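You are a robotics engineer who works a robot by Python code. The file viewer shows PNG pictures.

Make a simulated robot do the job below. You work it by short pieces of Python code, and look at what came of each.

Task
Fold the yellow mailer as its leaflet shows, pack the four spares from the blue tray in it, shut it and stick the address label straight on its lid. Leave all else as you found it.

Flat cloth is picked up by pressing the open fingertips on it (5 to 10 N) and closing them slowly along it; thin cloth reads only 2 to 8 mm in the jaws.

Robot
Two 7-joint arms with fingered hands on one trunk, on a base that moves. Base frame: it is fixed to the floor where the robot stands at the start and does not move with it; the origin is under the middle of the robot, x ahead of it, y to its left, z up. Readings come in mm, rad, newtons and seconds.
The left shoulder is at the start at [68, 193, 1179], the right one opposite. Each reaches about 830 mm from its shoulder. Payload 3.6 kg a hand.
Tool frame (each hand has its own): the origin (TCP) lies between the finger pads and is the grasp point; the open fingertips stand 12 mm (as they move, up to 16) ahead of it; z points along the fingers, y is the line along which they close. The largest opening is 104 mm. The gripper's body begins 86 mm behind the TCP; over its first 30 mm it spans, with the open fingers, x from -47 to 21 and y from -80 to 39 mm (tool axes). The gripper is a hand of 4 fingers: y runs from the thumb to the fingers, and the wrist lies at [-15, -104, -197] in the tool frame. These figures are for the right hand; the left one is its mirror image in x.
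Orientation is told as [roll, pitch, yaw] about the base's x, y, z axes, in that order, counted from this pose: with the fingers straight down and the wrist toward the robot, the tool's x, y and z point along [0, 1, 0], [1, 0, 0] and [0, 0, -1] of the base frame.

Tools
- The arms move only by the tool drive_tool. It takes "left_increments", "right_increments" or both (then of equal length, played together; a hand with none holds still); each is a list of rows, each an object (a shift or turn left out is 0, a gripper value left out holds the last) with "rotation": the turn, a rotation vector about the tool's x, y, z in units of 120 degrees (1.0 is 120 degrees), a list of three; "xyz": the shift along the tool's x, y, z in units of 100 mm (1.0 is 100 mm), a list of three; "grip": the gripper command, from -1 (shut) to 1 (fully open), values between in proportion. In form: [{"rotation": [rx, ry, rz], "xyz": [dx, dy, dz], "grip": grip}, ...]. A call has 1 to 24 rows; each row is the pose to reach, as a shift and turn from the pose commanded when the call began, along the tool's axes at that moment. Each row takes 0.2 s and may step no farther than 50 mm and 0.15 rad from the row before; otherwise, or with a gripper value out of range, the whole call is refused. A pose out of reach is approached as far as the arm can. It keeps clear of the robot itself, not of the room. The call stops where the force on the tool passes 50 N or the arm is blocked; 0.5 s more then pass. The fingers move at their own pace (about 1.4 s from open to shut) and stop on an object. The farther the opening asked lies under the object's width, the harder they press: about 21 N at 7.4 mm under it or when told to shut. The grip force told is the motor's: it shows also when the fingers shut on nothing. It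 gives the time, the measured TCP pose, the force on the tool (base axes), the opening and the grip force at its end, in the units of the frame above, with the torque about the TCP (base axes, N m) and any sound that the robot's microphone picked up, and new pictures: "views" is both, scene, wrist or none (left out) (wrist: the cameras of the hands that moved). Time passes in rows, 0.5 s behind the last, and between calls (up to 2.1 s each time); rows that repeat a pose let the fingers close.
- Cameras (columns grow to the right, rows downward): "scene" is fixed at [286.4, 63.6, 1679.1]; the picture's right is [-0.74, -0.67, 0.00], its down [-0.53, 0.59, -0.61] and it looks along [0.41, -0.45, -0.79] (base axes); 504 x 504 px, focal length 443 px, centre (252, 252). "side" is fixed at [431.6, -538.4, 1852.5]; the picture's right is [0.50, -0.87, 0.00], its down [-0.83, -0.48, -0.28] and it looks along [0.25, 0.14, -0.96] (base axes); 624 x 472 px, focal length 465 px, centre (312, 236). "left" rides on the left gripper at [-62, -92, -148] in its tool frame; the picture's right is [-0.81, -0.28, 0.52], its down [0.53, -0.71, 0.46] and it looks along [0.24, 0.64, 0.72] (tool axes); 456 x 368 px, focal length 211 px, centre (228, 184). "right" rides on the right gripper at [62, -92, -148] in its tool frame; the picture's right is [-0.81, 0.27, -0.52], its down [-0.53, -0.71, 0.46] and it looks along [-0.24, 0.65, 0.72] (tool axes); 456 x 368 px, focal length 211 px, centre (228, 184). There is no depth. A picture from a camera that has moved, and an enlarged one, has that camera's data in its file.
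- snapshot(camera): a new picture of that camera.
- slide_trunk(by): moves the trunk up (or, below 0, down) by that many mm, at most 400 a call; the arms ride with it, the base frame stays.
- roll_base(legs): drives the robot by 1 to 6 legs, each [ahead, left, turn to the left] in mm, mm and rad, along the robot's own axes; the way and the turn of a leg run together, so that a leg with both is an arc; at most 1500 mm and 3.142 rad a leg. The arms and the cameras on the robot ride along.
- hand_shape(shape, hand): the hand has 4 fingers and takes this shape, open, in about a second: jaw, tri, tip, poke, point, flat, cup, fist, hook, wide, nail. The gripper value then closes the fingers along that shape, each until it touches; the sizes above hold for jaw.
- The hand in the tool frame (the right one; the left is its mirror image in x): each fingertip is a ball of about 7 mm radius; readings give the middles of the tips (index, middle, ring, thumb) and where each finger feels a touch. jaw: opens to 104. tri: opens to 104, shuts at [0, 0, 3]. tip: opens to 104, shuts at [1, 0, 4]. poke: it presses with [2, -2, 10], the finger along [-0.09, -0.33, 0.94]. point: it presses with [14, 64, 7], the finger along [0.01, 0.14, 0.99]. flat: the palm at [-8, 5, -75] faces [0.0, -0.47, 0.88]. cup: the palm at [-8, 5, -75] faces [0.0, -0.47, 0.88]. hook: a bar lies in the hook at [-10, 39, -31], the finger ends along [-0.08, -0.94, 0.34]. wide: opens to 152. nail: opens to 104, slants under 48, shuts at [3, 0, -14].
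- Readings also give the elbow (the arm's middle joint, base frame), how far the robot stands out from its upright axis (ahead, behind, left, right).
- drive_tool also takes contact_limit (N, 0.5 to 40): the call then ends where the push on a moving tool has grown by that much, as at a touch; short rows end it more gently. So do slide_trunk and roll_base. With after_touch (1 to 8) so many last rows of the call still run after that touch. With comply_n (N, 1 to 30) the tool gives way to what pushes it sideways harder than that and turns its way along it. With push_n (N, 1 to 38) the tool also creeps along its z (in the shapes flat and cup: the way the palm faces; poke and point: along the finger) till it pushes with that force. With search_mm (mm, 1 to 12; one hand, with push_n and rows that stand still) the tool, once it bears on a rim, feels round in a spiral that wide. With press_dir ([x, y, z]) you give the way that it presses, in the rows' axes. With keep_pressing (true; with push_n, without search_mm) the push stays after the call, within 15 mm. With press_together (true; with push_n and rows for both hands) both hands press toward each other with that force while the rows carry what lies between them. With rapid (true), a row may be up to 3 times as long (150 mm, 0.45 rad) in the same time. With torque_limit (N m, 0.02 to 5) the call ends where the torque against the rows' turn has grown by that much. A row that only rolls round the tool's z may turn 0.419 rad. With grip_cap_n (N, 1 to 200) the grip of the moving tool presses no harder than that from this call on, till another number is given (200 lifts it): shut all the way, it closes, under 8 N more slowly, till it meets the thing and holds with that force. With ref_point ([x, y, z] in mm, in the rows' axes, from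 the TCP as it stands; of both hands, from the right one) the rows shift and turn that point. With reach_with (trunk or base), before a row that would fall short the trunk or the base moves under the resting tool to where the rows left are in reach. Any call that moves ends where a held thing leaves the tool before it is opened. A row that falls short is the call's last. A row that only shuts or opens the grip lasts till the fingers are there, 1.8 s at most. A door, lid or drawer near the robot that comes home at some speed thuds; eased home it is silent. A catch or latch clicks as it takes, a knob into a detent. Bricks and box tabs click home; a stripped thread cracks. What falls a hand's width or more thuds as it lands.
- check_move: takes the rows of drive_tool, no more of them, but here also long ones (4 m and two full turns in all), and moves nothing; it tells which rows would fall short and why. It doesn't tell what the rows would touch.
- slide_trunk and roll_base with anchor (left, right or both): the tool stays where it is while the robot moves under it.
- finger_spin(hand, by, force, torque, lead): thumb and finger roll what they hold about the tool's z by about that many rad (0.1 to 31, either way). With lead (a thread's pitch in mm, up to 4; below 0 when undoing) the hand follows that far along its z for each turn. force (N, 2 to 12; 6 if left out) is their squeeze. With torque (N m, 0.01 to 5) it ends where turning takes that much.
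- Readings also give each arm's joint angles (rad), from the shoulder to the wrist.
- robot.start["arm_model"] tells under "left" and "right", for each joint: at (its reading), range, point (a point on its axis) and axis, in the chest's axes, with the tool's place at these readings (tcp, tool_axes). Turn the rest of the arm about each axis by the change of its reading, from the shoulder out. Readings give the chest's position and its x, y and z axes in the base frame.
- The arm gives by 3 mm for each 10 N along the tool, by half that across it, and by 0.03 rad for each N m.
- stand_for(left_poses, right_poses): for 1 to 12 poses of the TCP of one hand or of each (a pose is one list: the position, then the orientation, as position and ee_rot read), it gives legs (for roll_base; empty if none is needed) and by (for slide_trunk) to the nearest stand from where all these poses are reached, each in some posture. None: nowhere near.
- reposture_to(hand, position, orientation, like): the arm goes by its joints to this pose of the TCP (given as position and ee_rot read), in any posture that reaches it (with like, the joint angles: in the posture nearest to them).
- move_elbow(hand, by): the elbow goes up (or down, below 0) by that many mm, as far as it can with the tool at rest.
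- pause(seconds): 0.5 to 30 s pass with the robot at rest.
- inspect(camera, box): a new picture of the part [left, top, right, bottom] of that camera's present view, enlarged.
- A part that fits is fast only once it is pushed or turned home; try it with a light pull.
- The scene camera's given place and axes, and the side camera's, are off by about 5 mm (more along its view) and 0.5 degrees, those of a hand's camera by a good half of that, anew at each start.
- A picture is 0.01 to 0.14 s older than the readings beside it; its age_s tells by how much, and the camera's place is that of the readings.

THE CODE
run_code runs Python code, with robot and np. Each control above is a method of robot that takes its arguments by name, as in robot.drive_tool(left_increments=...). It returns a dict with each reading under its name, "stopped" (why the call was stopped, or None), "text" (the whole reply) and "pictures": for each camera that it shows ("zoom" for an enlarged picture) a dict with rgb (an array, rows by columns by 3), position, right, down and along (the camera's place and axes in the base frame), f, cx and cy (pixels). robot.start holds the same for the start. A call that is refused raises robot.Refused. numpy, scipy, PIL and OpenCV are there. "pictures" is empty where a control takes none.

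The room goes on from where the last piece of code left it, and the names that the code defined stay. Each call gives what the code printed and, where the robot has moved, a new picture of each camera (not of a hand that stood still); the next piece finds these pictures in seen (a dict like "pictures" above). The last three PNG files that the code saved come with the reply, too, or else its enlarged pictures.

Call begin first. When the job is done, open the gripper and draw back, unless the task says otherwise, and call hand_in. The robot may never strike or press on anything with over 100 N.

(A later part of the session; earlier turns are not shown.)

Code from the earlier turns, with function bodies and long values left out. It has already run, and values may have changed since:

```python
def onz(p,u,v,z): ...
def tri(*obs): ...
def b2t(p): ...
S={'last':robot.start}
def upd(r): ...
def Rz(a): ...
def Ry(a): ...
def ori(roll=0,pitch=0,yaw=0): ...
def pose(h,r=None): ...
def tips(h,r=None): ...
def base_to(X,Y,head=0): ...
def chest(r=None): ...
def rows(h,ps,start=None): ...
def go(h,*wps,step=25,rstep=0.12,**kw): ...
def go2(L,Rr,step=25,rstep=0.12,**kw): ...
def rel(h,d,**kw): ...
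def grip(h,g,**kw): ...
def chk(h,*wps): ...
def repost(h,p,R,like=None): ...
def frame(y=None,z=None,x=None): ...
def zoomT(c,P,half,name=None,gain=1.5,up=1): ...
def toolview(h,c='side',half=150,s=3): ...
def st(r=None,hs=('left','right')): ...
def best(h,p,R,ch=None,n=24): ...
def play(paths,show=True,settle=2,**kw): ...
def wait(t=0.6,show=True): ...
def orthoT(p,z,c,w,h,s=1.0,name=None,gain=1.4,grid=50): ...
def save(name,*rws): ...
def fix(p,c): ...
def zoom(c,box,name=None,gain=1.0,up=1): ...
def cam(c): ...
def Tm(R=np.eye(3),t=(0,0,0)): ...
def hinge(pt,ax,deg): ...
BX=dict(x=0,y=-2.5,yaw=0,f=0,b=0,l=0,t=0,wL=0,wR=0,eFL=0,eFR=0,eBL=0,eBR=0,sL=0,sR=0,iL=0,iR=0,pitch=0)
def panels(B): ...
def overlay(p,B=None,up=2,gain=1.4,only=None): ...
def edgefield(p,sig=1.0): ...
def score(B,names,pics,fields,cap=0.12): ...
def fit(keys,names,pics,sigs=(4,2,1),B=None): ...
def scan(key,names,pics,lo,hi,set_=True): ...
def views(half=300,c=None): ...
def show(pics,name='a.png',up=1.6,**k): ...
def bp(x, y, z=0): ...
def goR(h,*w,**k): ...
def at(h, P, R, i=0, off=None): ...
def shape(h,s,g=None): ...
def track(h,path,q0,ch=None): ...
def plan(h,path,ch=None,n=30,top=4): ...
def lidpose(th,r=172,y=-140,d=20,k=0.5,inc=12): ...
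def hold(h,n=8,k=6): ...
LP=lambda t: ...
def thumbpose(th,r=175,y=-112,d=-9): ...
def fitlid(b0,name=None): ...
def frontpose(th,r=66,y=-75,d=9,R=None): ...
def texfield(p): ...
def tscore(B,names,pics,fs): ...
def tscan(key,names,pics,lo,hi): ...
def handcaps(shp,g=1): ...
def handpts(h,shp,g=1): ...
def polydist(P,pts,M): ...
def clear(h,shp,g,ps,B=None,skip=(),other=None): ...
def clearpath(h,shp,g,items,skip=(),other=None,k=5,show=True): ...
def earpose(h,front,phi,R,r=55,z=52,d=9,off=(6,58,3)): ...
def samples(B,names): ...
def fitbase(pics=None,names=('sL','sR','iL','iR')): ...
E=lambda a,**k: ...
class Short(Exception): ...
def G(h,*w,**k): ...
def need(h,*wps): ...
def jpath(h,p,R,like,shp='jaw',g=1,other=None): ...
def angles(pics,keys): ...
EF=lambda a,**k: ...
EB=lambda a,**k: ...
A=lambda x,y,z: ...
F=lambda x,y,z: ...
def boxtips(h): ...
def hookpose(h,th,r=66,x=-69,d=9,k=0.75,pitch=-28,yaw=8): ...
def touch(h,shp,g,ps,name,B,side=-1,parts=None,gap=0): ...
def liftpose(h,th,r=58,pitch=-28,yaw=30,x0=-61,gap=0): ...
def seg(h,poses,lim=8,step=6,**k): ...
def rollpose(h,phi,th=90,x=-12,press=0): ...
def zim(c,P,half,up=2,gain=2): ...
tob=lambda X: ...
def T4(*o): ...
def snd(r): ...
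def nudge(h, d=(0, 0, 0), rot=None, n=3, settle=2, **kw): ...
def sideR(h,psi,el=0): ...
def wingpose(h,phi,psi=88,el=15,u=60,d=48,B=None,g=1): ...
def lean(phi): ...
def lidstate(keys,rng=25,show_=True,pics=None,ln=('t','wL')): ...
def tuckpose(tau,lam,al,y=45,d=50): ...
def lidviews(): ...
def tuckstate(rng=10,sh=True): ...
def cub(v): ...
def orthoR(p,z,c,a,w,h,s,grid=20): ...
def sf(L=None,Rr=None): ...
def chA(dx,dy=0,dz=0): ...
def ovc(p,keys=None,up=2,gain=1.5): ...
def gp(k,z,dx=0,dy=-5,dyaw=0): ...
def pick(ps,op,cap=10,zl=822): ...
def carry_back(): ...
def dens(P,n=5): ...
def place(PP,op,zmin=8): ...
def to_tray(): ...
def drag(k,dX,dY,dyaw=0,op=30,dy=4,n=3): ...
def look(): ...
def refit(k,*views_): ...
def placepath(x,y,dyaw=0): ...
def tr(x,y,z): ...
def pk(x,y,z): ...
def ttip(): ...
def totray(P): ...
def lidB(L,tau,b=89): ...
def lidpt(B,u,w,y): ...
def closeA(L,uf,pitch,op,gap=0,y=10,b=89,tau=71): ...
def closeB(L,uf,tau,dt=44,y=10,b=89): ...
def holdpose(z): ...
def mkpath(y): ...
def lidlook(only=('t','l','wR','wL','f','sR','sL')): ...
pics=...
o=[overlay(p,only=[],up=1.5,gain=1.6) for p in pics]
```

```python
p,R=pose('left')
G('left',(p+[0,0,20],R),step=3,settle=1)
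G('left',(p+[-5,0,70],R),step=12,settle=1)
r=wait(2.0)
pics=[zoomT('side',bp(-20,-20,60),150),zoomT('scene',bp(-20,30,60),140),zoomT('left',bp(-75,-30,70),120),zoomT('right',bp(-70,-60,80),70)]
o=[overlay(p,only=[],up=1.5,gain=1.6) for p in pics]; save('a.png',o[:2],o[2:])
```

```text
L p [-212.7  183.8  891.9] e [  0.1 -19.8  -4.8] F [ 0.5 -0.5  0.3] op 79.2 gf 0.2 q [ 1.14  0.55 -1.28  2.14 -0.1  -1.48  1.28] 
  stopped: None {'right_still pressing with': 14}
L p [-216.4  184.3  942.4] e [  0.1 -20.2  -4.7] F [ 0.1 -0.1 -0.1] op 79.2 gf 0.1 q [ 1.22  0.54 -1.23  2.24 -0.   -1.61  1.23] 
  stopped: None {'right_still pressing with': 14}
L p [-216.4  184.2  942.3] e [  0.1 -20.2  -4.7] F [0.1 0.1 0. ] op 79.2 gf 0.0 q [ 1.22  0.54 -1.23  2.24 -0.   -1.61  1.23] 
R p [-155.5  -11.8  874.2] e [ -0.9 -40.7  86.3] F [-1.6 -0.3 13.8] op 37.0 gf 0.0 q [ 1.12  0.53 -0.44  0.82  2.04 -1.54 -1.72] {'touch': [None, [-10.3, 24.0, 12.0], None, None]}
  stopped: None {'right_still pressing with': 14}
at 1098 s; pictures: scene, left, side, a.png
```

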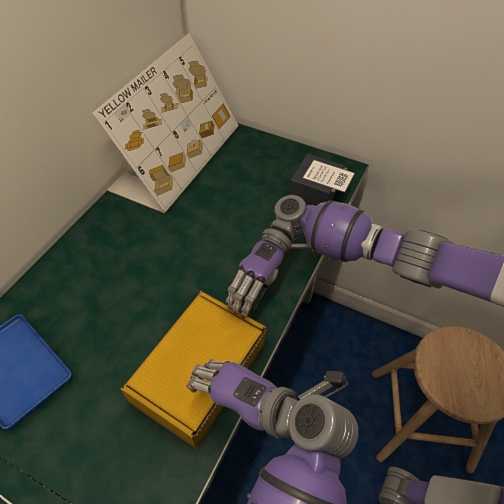

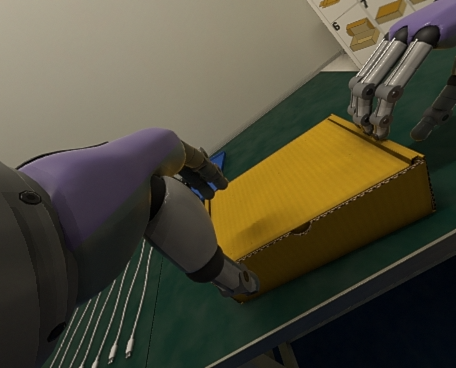

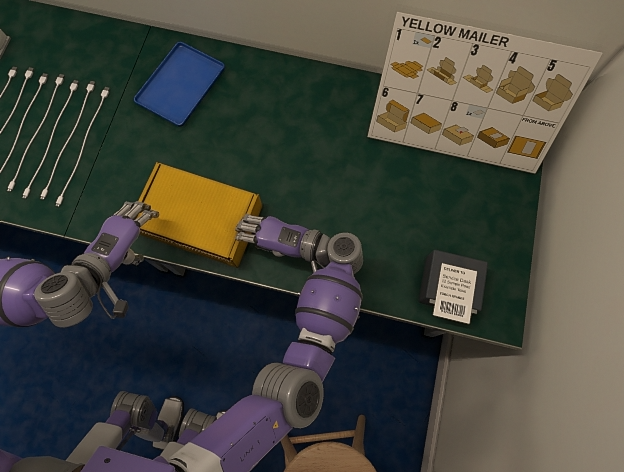

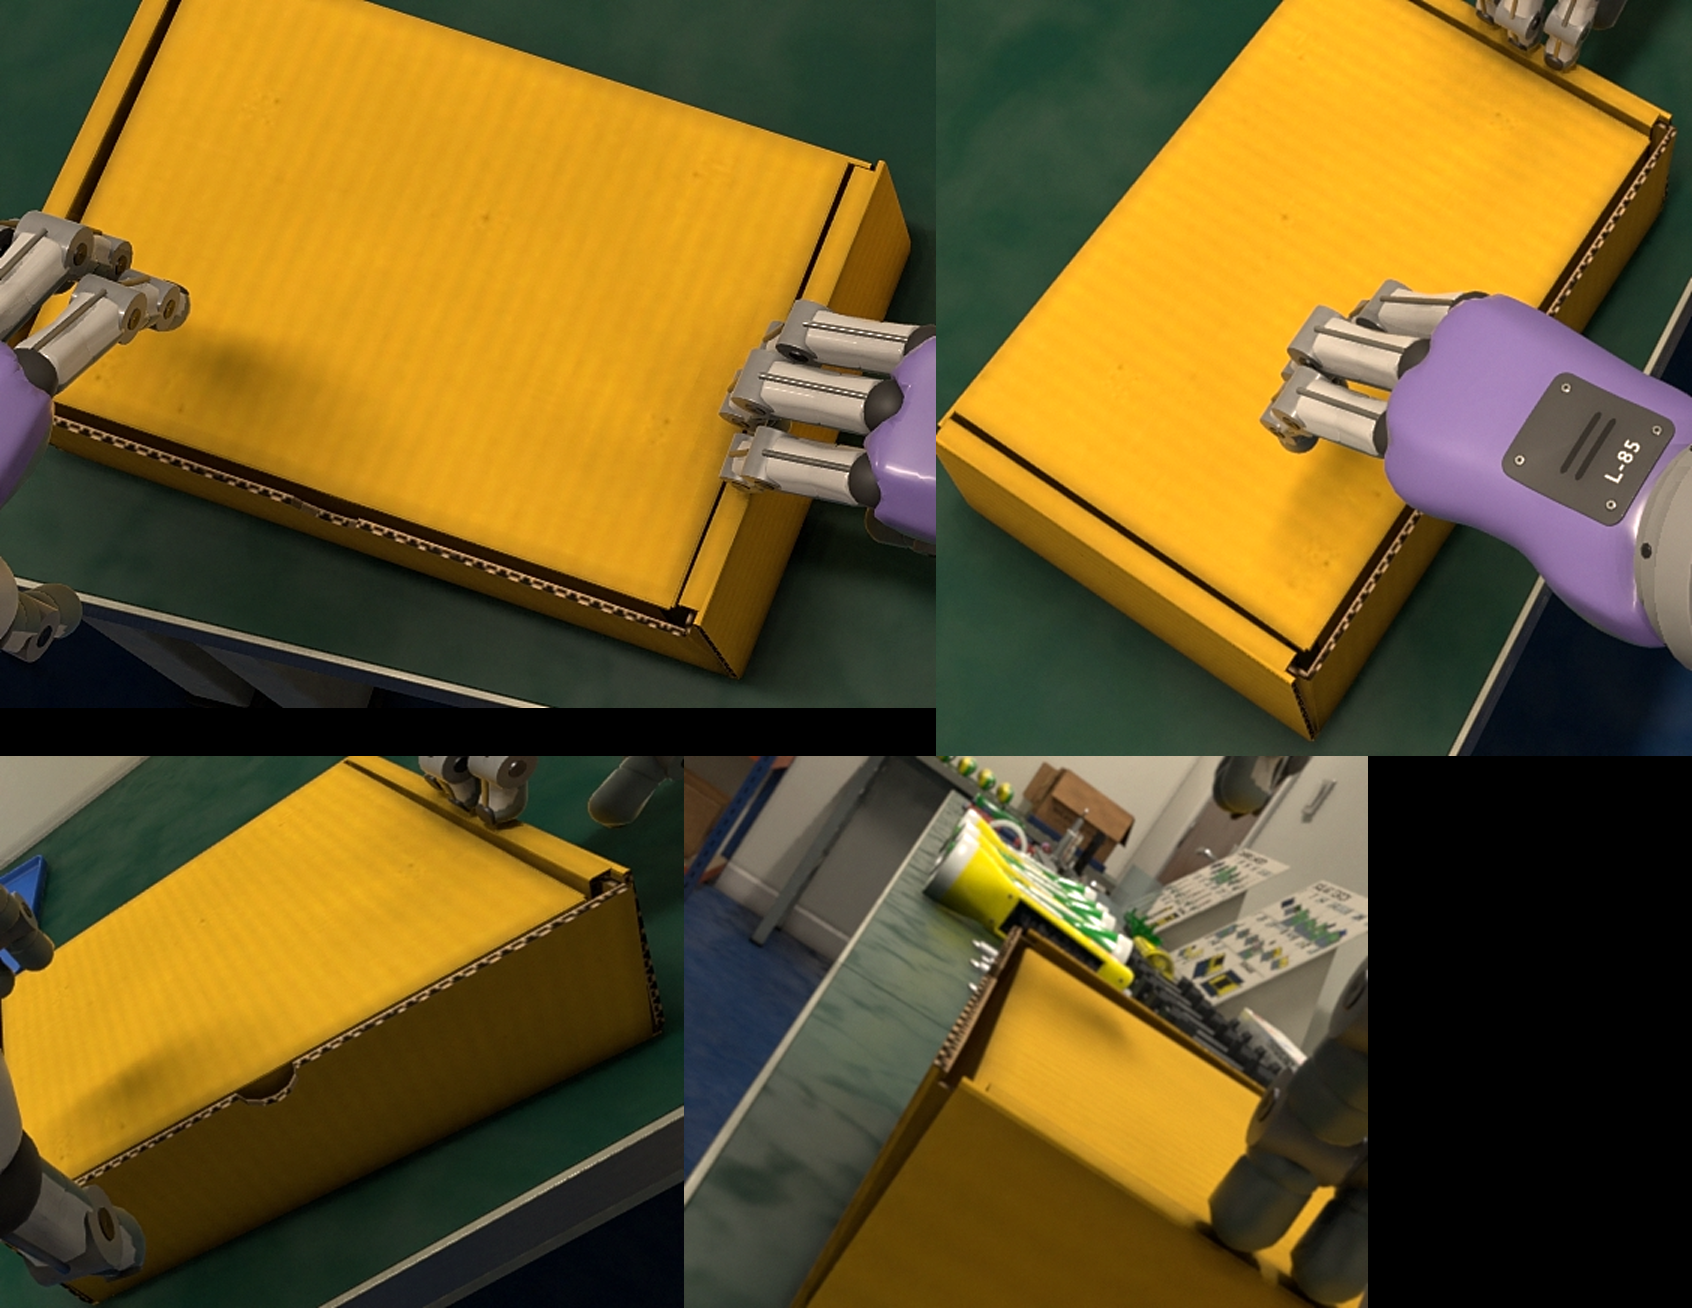

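```python
p,R=pose('right')
G('right',(p+[0,0,15],R),step=5)
G('right',(p+[-30,-30,80],R),(np.array([-330,-150,1010.]),ori(0,-30,20),0.6),step=20)
p,R=pose('left')
G('left',(p+[-60,160,40],R),step=22,settle=1)
BX.update(lidB(91.3,87,b=89.5),f=89)
pics=views(200,bp(0,0,60)); fit(['x','y','yaw'],['f','l','sL','sR'],pics,sigs=(2,1))
show(pics,'a.png',up=1.5,only=['l','f','sL','sR'])
DC=[-150,-460,870]
zd=[zoomT('side',DC,130),zoomT('scene',DC,120),zoomT('right',DC,130)]
o=[overlay(p,only=[],up=1.6,gain=1.6) for p in zd]; save('b.png',o[:2],o[2:])
```

```text
R p [-156.2  -11.4  882.2] e [ -0.1 -39.9  85.8] F [ 0.2  0.  -0.2] op 36.2 gf 0.0 q [ 1.12  0.55 -0.44  0.88  2.03 -1.53 -1.67] 
R p [-331.2 -149.4 1010.7] e [ -0.1 -29.9  19.8] F [-0.2 -0.1  0.1] op 84.0 gf 0.0 q [-0.6   0.85  0.92  2.49  1.3  -0.56 -0.12] 
L p [-250.3  280.4  966.4] e [  0.1 -20.2  -4.7] F [-0.4  0.1 -0.2] op 79.2 gf 0.0 q [ 1.14  0.92 -1.1   2.51  0.12 -1.51  1.25] 
  stopped: None {'left hand out of reach, approached as far as the arm can': 'row 5 (row 5: joint 4 at its end (1 is at the shoulder); short by 6.0 mm and 0.0 rad)'}
Traceback (most recent call last):
  File "code158", line 5, in <module>
    G('left',(p+[-60,160,40],R),step=22,settle=1)
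    ~^^^^^^^^^^^^^^^^^^^^^^^^^^^^^^^^^^^^^^^^^^^^
  File "code55", line 4, in G
    if any('out of reach' in x for x in r) or (r['stopped'] and 'contact_limit' not in k): raise Short(str(r['stopped']))
                                                                                           ^^^^^^^^^^^^^^^^^^^^^^^^^^^^^^
Short: None
at 1104 s; pictures: scene, right, left, side
```

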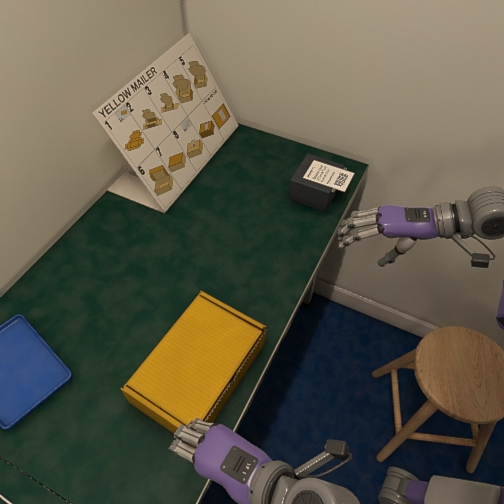

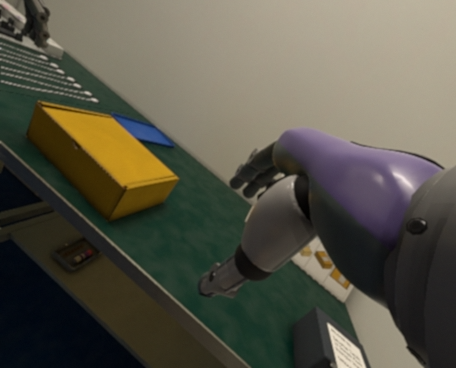

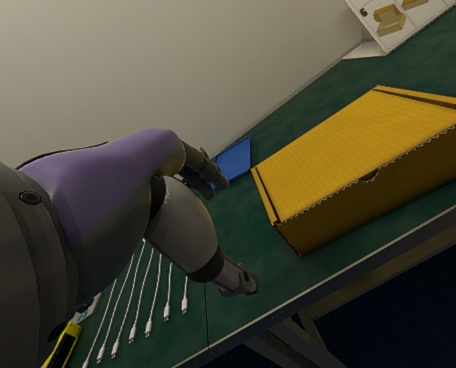

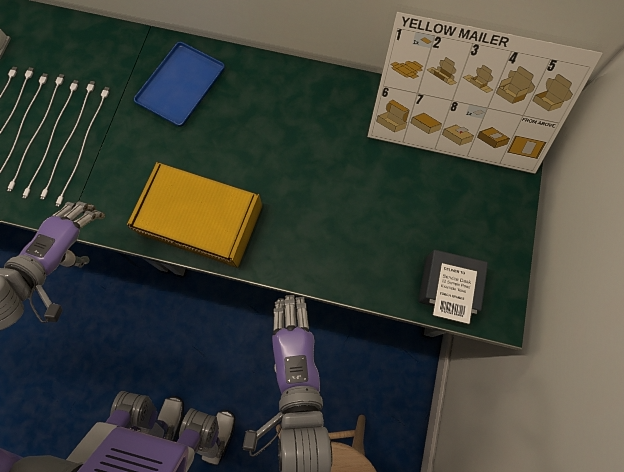

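```python
G('left',(np.array([-210,400,950.]),ori(0,-15,-10)),step=22)
w=(np.array([-250,-290,950.]),ori(0,-35,-35),0.6)
print(chk('right',w)); G('right',(np.array([-280,-220,980.]),ori(0,-30,0)),w,step=22,settle=1)
BX.update(lidB(91.3,87,b=89.5),f=89)
pics=views(200,bp(0,0,60)); fit(['x','y','yaw'],['f','l','sL','sR'],pics,sigs=(2,1))
show(pics,'a.png',up=1.5,only=['l','f','sL','sR'])
DC=[-150,-460,870]
zd=[zoomT('side',DC,130),zoomT('scene',DC,120),zoomT('right',DC,130)]
o=[overlay(p,only=[],up=1.6,gain=1.6) for p in zd]; save('b.png',o[:2],o[2:])
```

```text
L p [-209.7  396.9  952.1] e [  0.1 -14.8  -9.6] F [ 0.4  0.1 -0.1] op 79.2 gf 0.1 q [ 1.15  1.32 -1.02  2.28  0.5  -0.9   1.05] 
every row is in reach
right fingertips at the last pose, as now bent (base frame): [[635.0, -583.0, 974.0], [629.0, -599.0, 974.0], [623.0, -614.0, 977.0], [557.0, -562.0, 918.0]]
R p [-250.  -291.   948.9] e [  0.1 -35.2 -35.2] F [-0.   0.2  0. ] op 84.0 gf 0.0 q [ 0.17  0.36  0.42  2.26 -0.11 -0.98  0.54] 
{'x': -118.1, 'y': 129.5, 'yaw': -5.3} 0.482
at 1109 s; pictures: scene, right, left, side, a.png, b.png
```

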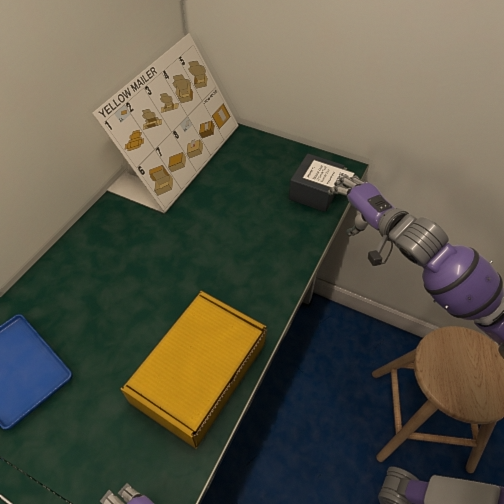

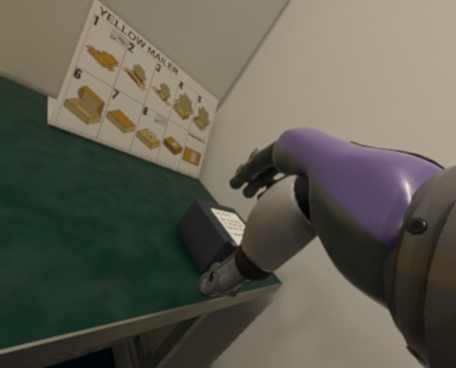

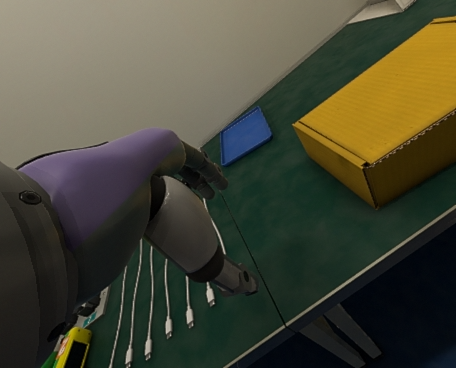

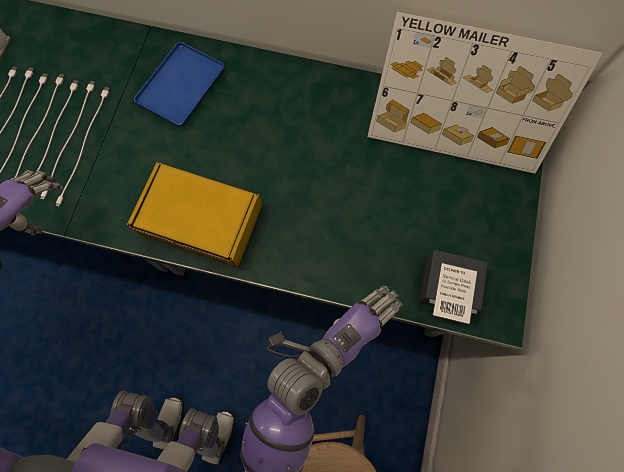

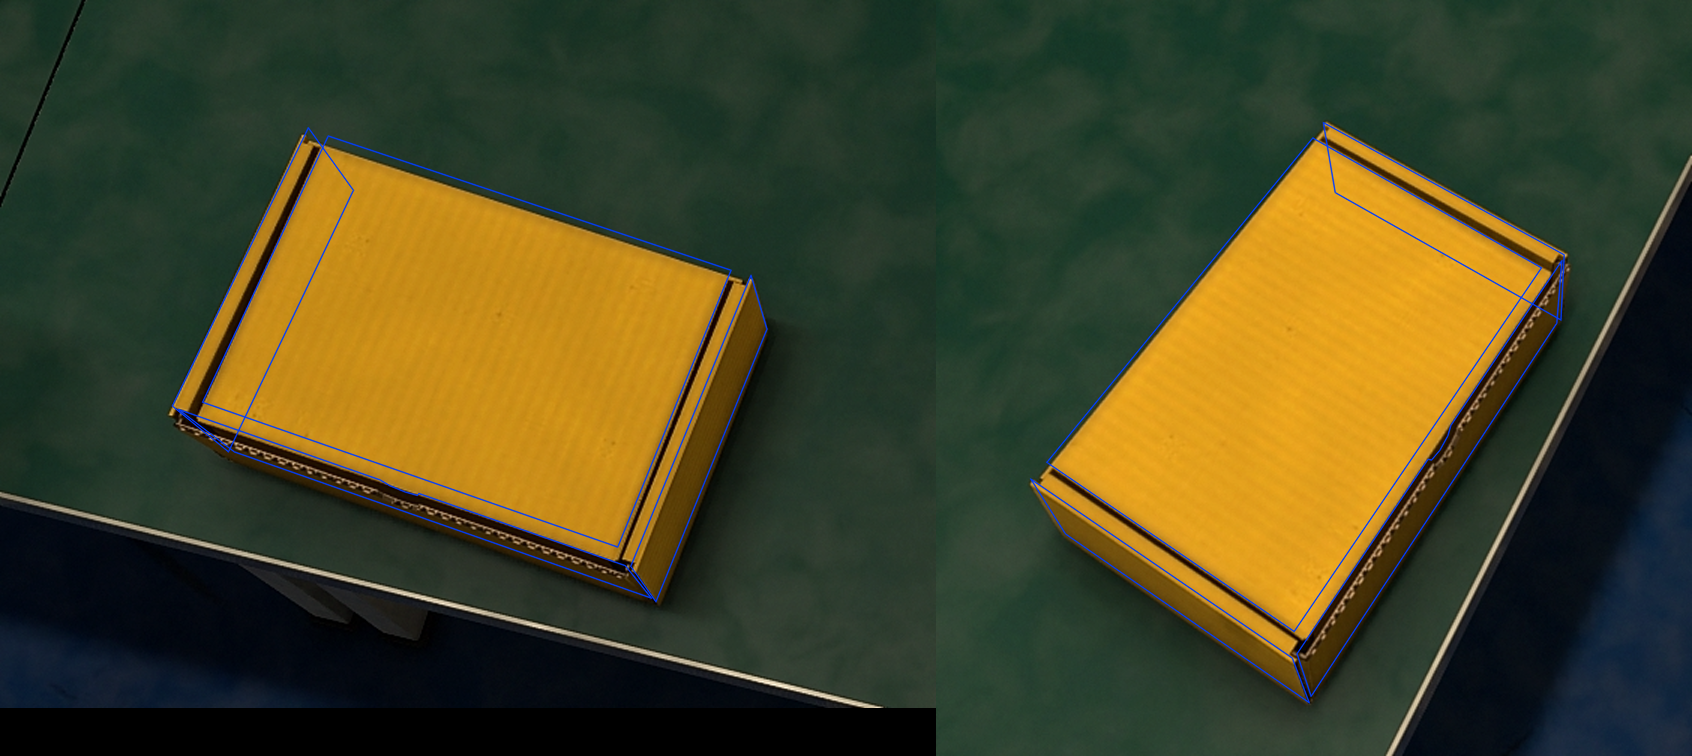

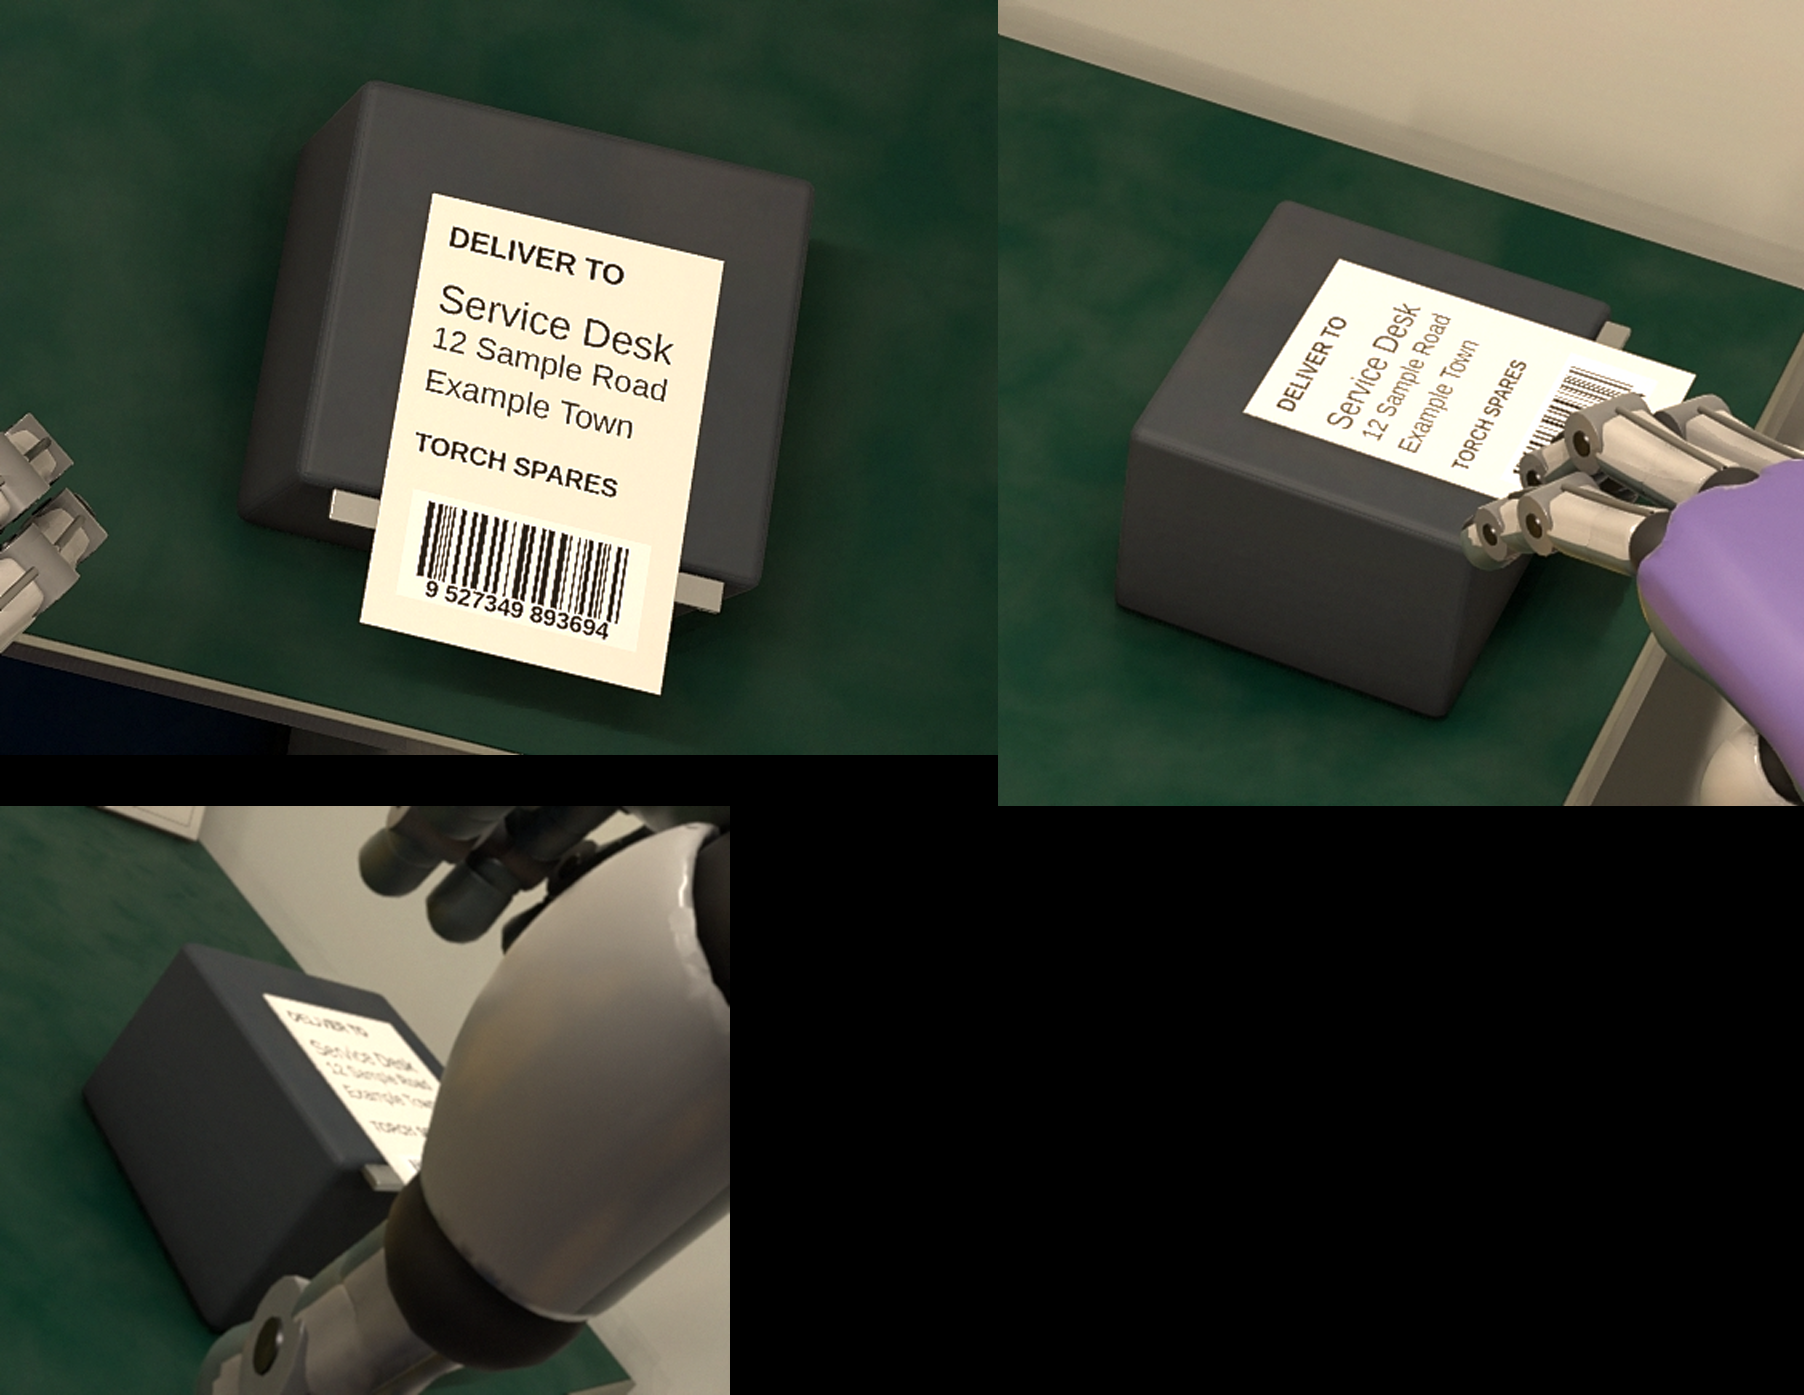

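```python
def T3(a=None,b=None,c=None):
    o=[]
    if a: o.append((zd[0],a[0]/1.6,a[1]/1.6))
    if b: o.append((zd[1],(b[0]-998)/1.6,b[1]/1.6))
    if c: o.append((zd[2],c[0]/1.6,(c[1]-806)/1.6))
    X,e=tri(*o); return b2t(X).round(1),e
print('TL',T3((433,193),(1243,412),(264,994)))
print('TR',T3((724,261),(1339,259),(392,1025)))
print('BR',T3((661,695),(1695,373)))
print('disp far-left top',T3((367,82),(1131,433),(188,944)))
print('disp far-right top',T3((814,184),(1284,201),(383,992)))
print('disp front-left top',T3((301,475),None,(345,1165)))
print('disp front-left bottom',T3((238,520),(1447,716),(217,1331)))
print('bar right',T3((720,612),(1631,329)))
print('bar left',T3((331,517),None,(378,1183)))
for n,u in (('TL',(433,193)),('TR',(724,261)),('BR',(661,695)),('BL',(360,622)),('barL0',(333,489)),('barL1',(331,517)),('barR1',(720,612))):
    print(n,[b2t(onz(zd[0],u[0]/1.6,u[1]/1.6,z)).round(1) for z in (880,885)])
```

```text
TL (array([-107.5, -430.9,  877. ]), [1.3, 2.0, 1.3])
TR (array([-107.6, -507.5,  877.3]), [1.5, 2.2, 0.9])
BR (array([-221.6, -510.8,  872.4]), [1.4, 1.4])
disp far-left top (array([ -81.3, -409.8,  874.8]), [0.9, 1.4, 0.7])
disp far-right top (array([ -81.1, -527. ,  876.4]), [1.8, 3.0, 1.6])
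disp front-left top (array([-187.8, -412.2,  874.3]), [0.1, 0.1])
disp front-left bottom (array([-190. , -411.4,  803.1]), [1.0, 1.8, 0.9])
bar right (array([-197.3, -522.7,  870.9]), [1.7, 1.7])
bar left (array([-196.2, -421.1,  875.3]), [0.6, 0.6])
TL [array([-107.6, -431.3,  880. ]), array([-109.1, -430.2,  885. ])]
TR [array([-107.1, -507.6,  880. ]), array([-108.6, -506.1,  885. ])]
BR [array([-221.6, -508.6,  880. ]), array([-222.4, -507.1,  885. ])]
BL [array([-222. , -432.1,  880. ]), array([-222.9, -430.9,  885. ])]
barL0 [array([-190.4, -419.5,  880. ]), array([-191.5, -418.5,  885. ])]
barL1 [array([-197.6, -420.3,  880. ]), array([-198.6, -419.3,  885. ])]
barR1 [array([-197.3, -519.9,  880. ]), array([-198.3, -518.3,  885. ])]
at 1109 s; pictures: none, as the robot has not moved
```

```python
sc=cam('scene'); sd=cam('side')
z1=zoom('scene',[350,300,504,480]); z2=zoom('side',[230,370,400,472])
save('a.png',[overlay(z1,only=[],up=1.6,gain=1.5),overlay(z2,only=[],up=1.6,gain=1.8)])
LAB=np.array([-164.4,-470.3,876.3])
def chB(X,Y,hd,z=1116,bow=32,fw=66):
    return (np.array([X,Y,z])+Rz(hd)@[fw,0,0],Rz(hd)@Ry(bow))
print(chB(-468,172,0)[1].round(2))
for X,Y,hd in ((-560,150,-30),(-520,120,-35),(-520,120,-50),(-600,170,-40)):
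    for yaw in (0,-20):
        R=ori(0,-82,yaw); P=np.array([-211,-470,876.])
        path=[(P-R[:,2]*50,R),(P,R),(P+[-40,0,60],ori(0,-70,yaw))]
        print(X,Y,hd,yaw); res=plan('right',path,ch=chB(X,Y,hd),n=14,top=2)
```

```text
[[ 0.85  0.    0.53]
 [ 0.    1.    0.  ]
 [-0.53  0.    0.85]]
-560 150 -30 0
   0.96 3 [ 0.65  0.77 -0.02  1.17 -0.02  1.05  0.94] [ 0.55  1.01  0.01  1.47 -0.01  0.7   1.09] [-650. -272.  886.]
   0.37 3 [ 0.73  0.48  0.43  1.17  2.49 -1.15 -1.86] [ 0.64  0.66  0.35  1.47  2.38 -0.85 -1.55] [-599. -228.  843.]
-560 150 -30 -20
   0.58 3 [ 0.59  0.18  0.58  1.56 -0.84  0.8   1.21] [ 0.49  0.52  0.4   1.79 -1.04  0.39  1.69] [-589. -136.  802.]
   0.43 3 [ 0.56  0.24  0.5   1.56  2.43 -0.75 -2.01] [ 0.46  0.59  0.34  1.79  2.3  -0.32 -1.59] [-607. -146.  805.]
-520 120 -35 0
   0.89 3 [ 0.57  0.74  0.01  1.34 -0.06  1.    0.96] [ 0.48  0.97  0.03  1.62 -0.07  0.66  1.12] [-657. -275.  874.]
   0.37 3 [ 0.64  0.43  0.39  1.34  2.49 -1.12 -1.82] [ 0.57  0.64  0.32  1.62  2.37 -0.82 -1.52] [-602. -228.  829.]
-520 120 -35 -20
   0.52 3 [ 0.5   0.13  0.51  1.69 -0.85  0.8   1.24] [ 0.42  0.5   0.35  1.92 -1.06  0.37  1.73] [-587. -135.  797.]
   0.44 3 [ 0.47  0.2   0.45  1.69  2.42 -0.74 -1.98] [ 0.39  0.57  0.3   1.92  2.28 -0.3  -1.56] [-605. -145.  801.]
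-520 120 -50 0
   0.47 3 [ 0.92  0.31  0.08  1.17  2.39 -1.14 -1.84] [ 0.92  0.49 -0.05  1.47  2.23 -0.84 -1.49] [-603. -230.  838.]
   0.36 3 [ 1.03 -0.01  0.61  1.17  1.81 -1.45 -1.65] [ 1.03  0.04  0.49  1.47  1.61 -1.31 -1.3 ] [-520. -201.  838.]
-520 120 -50 -20
   0.72 3 [ 0.68  0.39 -0.14  1.55 -0.25  0.6   0.77] [ 0.79  0.68 -0.29  1.78 -0.25  0.18  1.02] [-663. -190.  821.]
   0.48 3 [ 0.68  0.13  0.15  1.55  2.31 -0.75 -1.98] [ 0.74  0.5  -0.11  1.78  2.11 -0.3  -1.47] [-606. -146.  802.]
-600 170 -40 0
   0.44 3 [ 1.12  0.37  0.17  0.8   2.39 -1.22 -1.95] [ 1.06  0.51  0.03  1.18  2.24 -0.9  -1.58] [-599. -235.  875.]
   0.38 3 [ 1.35  0.06  1.12  0.8  -1.76  1.61  1.32] [ 1.37 -0.02  0.99  1.18 -1.94  1.54  1.66] [-513. -213.  897.]
-600 170 -40 -20
   0.84 3 [ 0.83  0.52 -0.21  1.31  0.1   0.64  0.52] [ 0.9   0.73 -0.3   1.55  0.12  0.22  0.69] [-678. -210.  849.]
   0.52 3 [ 0.84  0.17  0.28  1.31  2.34 -0.77 -2.07] [ 0.86  0.49 -0.    1.55  2.16 -0.35 -1.57] [-612. -150.  819.]
at 1109 s; pictures: a.png
```

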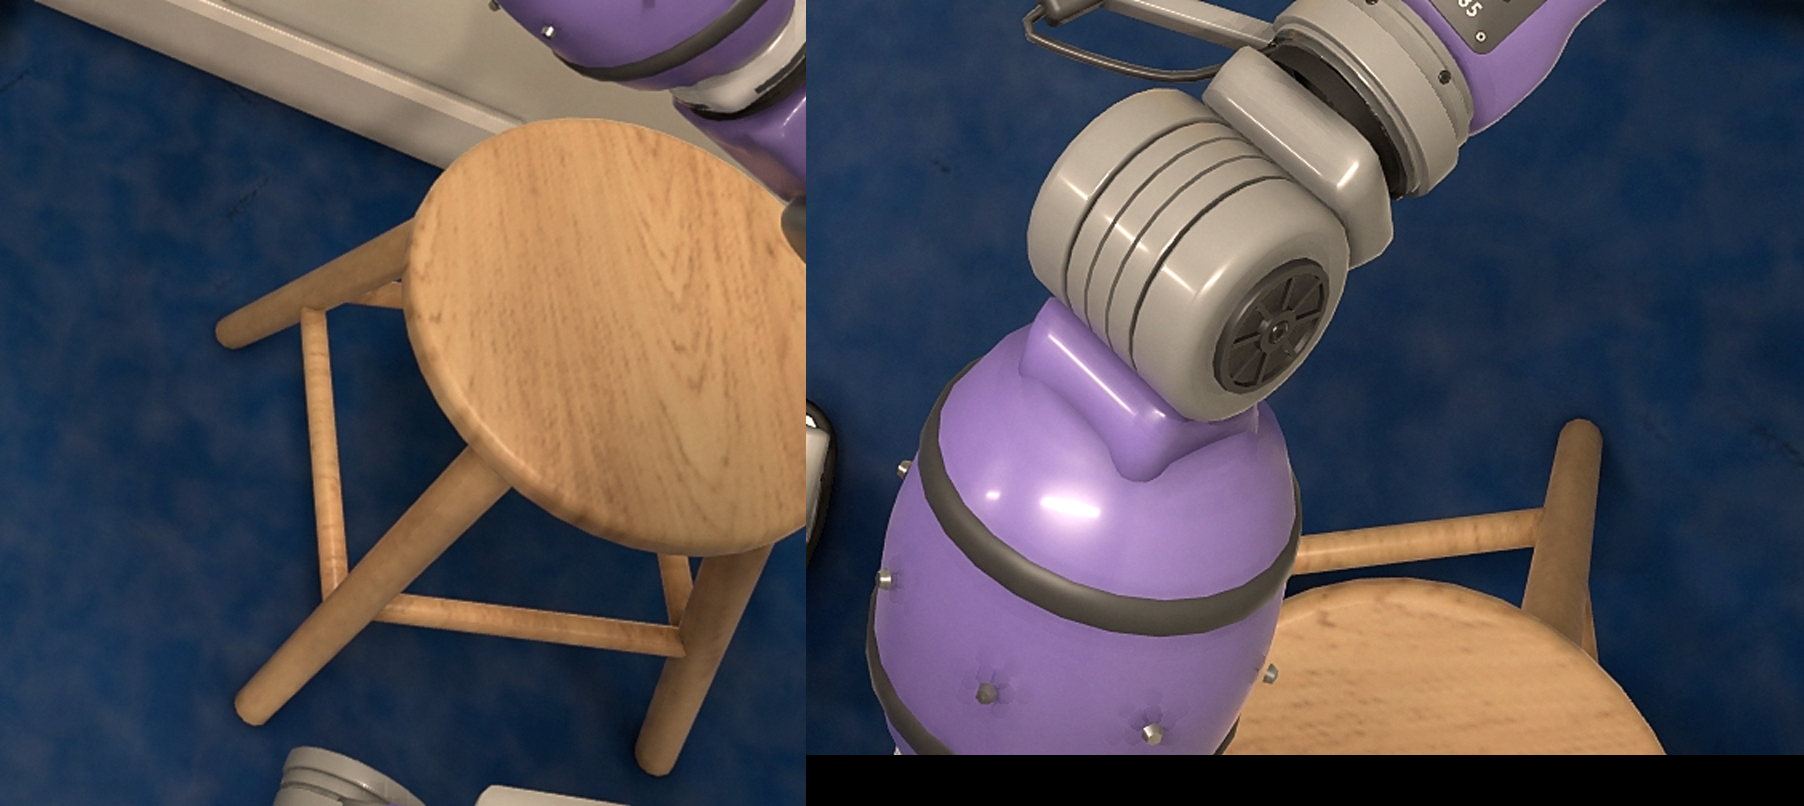

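```python
F=[b2t(onz(z1,u/1.6,v/1.6,0)) for u,v in ((228,338),(250,712),(654,765))]; print(np.round(F))
cen=(F[0]+F[2])/2; print(cen)
for z in (400,450,500,550,600,650):
    pts=np.array([b2t(onz(z1,u/1.6,v/1.6,z))[:2] for u,v in ((570,118),(420,215),(412,320),(480,450),(600,525),(720,545),(700,150))])
    A=np.c_[2*pts,np.ones(len(pts))]; s=np.linalg.lstsq(A,(pts**2).sum(1),rcond=None)[0]; print(z,s[:2].round(),np.sqrt(s[2]+s[0]**2+s[1]**2).round())
print(chest(),S['last']['stands out'])
```

```text
[[-505. -421.    0.]
 [-610. -132.    0.]
 [-901. -235.    0.]]
[-702.64 -327.59    0.  ]
400 [-715. -359.] 151.0
450 [-702. -329.] 145.0
500 [-689. -299.] 139.0
550 [-676. -269.] 133.0
600 [-662. -239.] 127.0
650 [-649. -209.] 121.0
(array([-650.11,  160.92, 1219.3 ]), array([[ 0.91,  0.01,  0.41],
       [-0.  ,  1.  , -0.  ],
       [-0.41,  0.  ,  0.91]])) [545.0, 260.0, 560.0, 506.0]
at 1109 s; pictures: none, as the robot has not moved
```

```python
w=(np.array([-330,560,1080.]),ori(0,-15,10))
print(chk('left',w)); G('left',(np.array([-230,480,1020.]),ori(0,-15,0)),w,step=25)
G('right',(np.array([-300,-290,990.]),ori(0,-45,-20)),step=25)
r=base_to(-565,155,-30); st(r)
r=upd(robot.slide_trunk(by=-100)); st(r); print(chest())
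```

```text
every row is in reach
left fingertips at the last pose, as now bent (base frame): [[329.0, 238.0, 1086.0], [322.0, 254.0, 1086.0], [315.0, 268.0, 1090.0], [243.0, 204.0, 1063.0]]
L p [-330.2  562.9 1076.9] e [ -0.2 -15.4   9.6] F [-0.2 -0.1  0.1] op 79.2 gf 0.0 q [ 1.3   2.22 -1.04  2.48  0.94 -0.55  1.1 ] 
R p [-298.8 -289.9  993. ] e [  0.3 -44.8 -20.6] F [-0.1  0.4  0.5] op 84.0 gf 0.2 q [-0.23  0.47  0.68  2.36  0.23 -0.55  0.52] 
base [-572.13  123.11    0.  ] -30.711494232427572 None
L p [ -55.1  282.3 1076.4] e [ -0.2 -15.2 -21. ] F [ 0.2 -0.6 -0.1] op 79.2 gf 0.1 q [ 1.3   2.22 -1.04  2.48  0.94 -0.55  1.1 ] 
R p [-462.9 -467.7  992. ] e [  0.3 -44.8 -51.2] F [ 0.2 -0.1 -0.4] op 84.0 gf 0.2 q [-0.23  0.47  0.68  2.36  0.23 -0.55  0.52] 
L p [-54.5 282.3 969.4] e [  0.1 -13.3 -21.1] F [ 0.5 -0.2  0.8] op 79.2 gf 0.0 q [ 1.3   2.34 -1.02  2.51  0.86 -0.42  1.21] 
R p [-464.  -467.8  894. ] e [  0.3 -44.7 -51.2] F [ 0.4 -0.   1.3] op 84.0 gf 0.1 q [-0.14  0.4   0.74  2.4   0.35 -0.53  0.4 ] 
(array([-517.45,   88.52, 1121.7 ]), array([[ 0.73,  0.51,  0.46],
       [-0.44,  0.86, -0.27],
       [-0.53, -0.  ,  0.85]]))
at 1117 s; pictures: scene, right, left, side
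```

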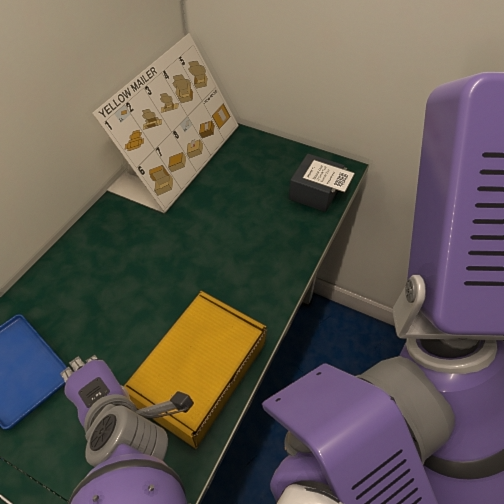

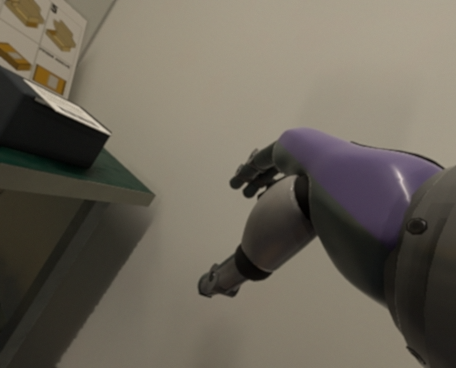

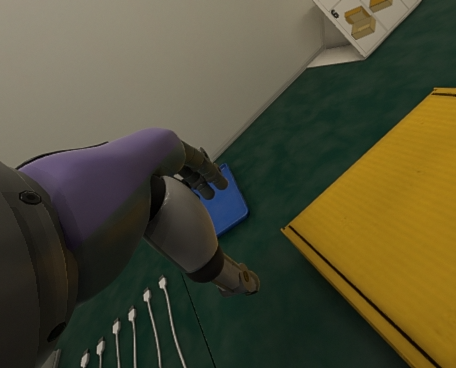

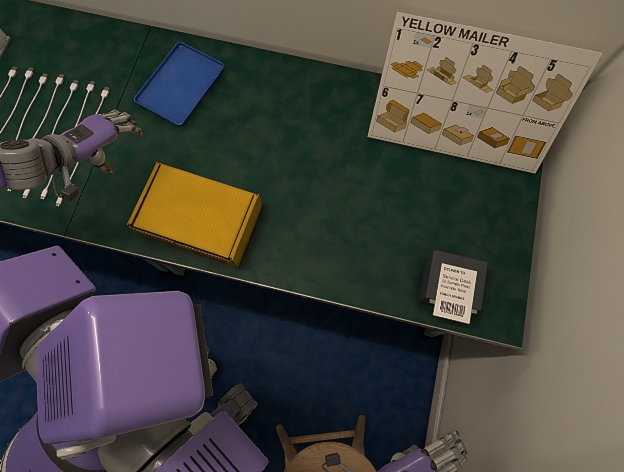

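```python
RG=ori(0,-82,0); PG=np.array([-212,-468,876.3])
pre=(PG+[-65,0,0],RG,-0.3)
w=[(np.array([-380,-470,890.]),ori(0,-62,-25),-0.3),pre]
print(chk('right',*w,(PG,RG),(PG+[-30,0,50],ori(0,-70,0))))
res=plan('right',[pose('right')]+[a[:2] for a in w]+[(PG,RG)],n=14,top=3)
```

```text
every row is in reach
right fingertips at the last pose, as now bent (base frame): [[667.0, -733.0, 969.0], [672.0, -749.0, 969.0], [674.0, -765.0, 971.0], [636.0, -748.0, 877.0]]
   0.09 4 [ 0.17  0.11  0.86  2.4  -2.41  0.77  2.91] [ 0.86  0.29  0.45  1.15 -0.87  1.14  1.28] [-717.  -83.  820.]
   0.06 4 [-0.06  0.32  0.77  2.4  -2.66  0.58 -2.94] [ 0.88  0.84 -0.52  1.15 -2.76 -0.99 -2.52] [-792. -109.  863.]
   0.05 4 [ 1.46 -0.27  1.78  2.4  -2.52  1.79  1.77] [ 1.39 -0.07  1.52  1.15 -1.99  1.83  1.38] [-368. -159.  916.]
at 1117 s; pictures: scene, side
```

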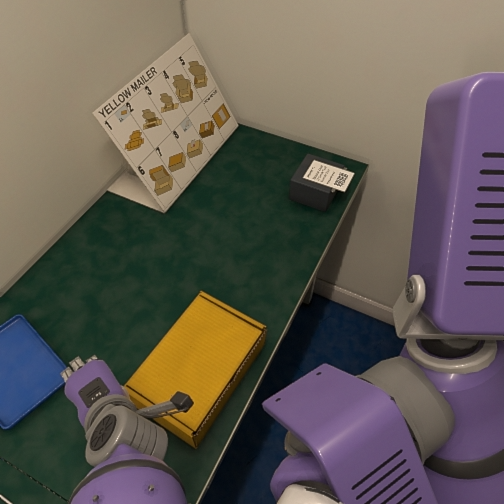

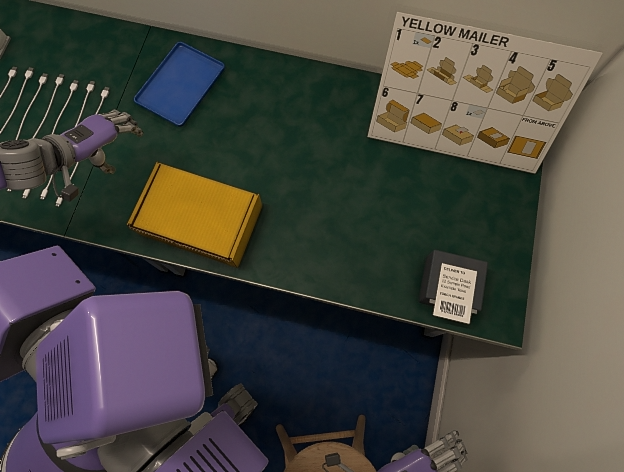

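```python
G('right',*w,step=20,settle=2)
print(tips('right'), b2t(S['last']['right_elbow']))
zd=[zoomT('side',[-200,-470,876],110),zoomT('scene',[-200,-470,876],100),zoomT('right',[-200,-470,876],90)]
o=[overlay(p,only=[],up=1.6,gain=1.3) for p in zd]; save('b.png',o[:2],o[2:])
```

```text
R p [-276.6 -467.   875.2] e [ -0.7 -82.1   0.7] F [ 0.2 -0.  -0.2] op 37.0 gf 0.1 q [ 0.62  0.88 -0.25  1.27  0.29  1.03  0.7 ] 
[[-269.42 -460.93  899.94]
 [-269.34 -477.83  899.76]
 [-273.22 -493.83  900.93]
 [-277.34 -467.23  848.65]] [-689.08 -307.72  907.9 ]
at 1120 s; pictures: scene, right, side, b.png
```

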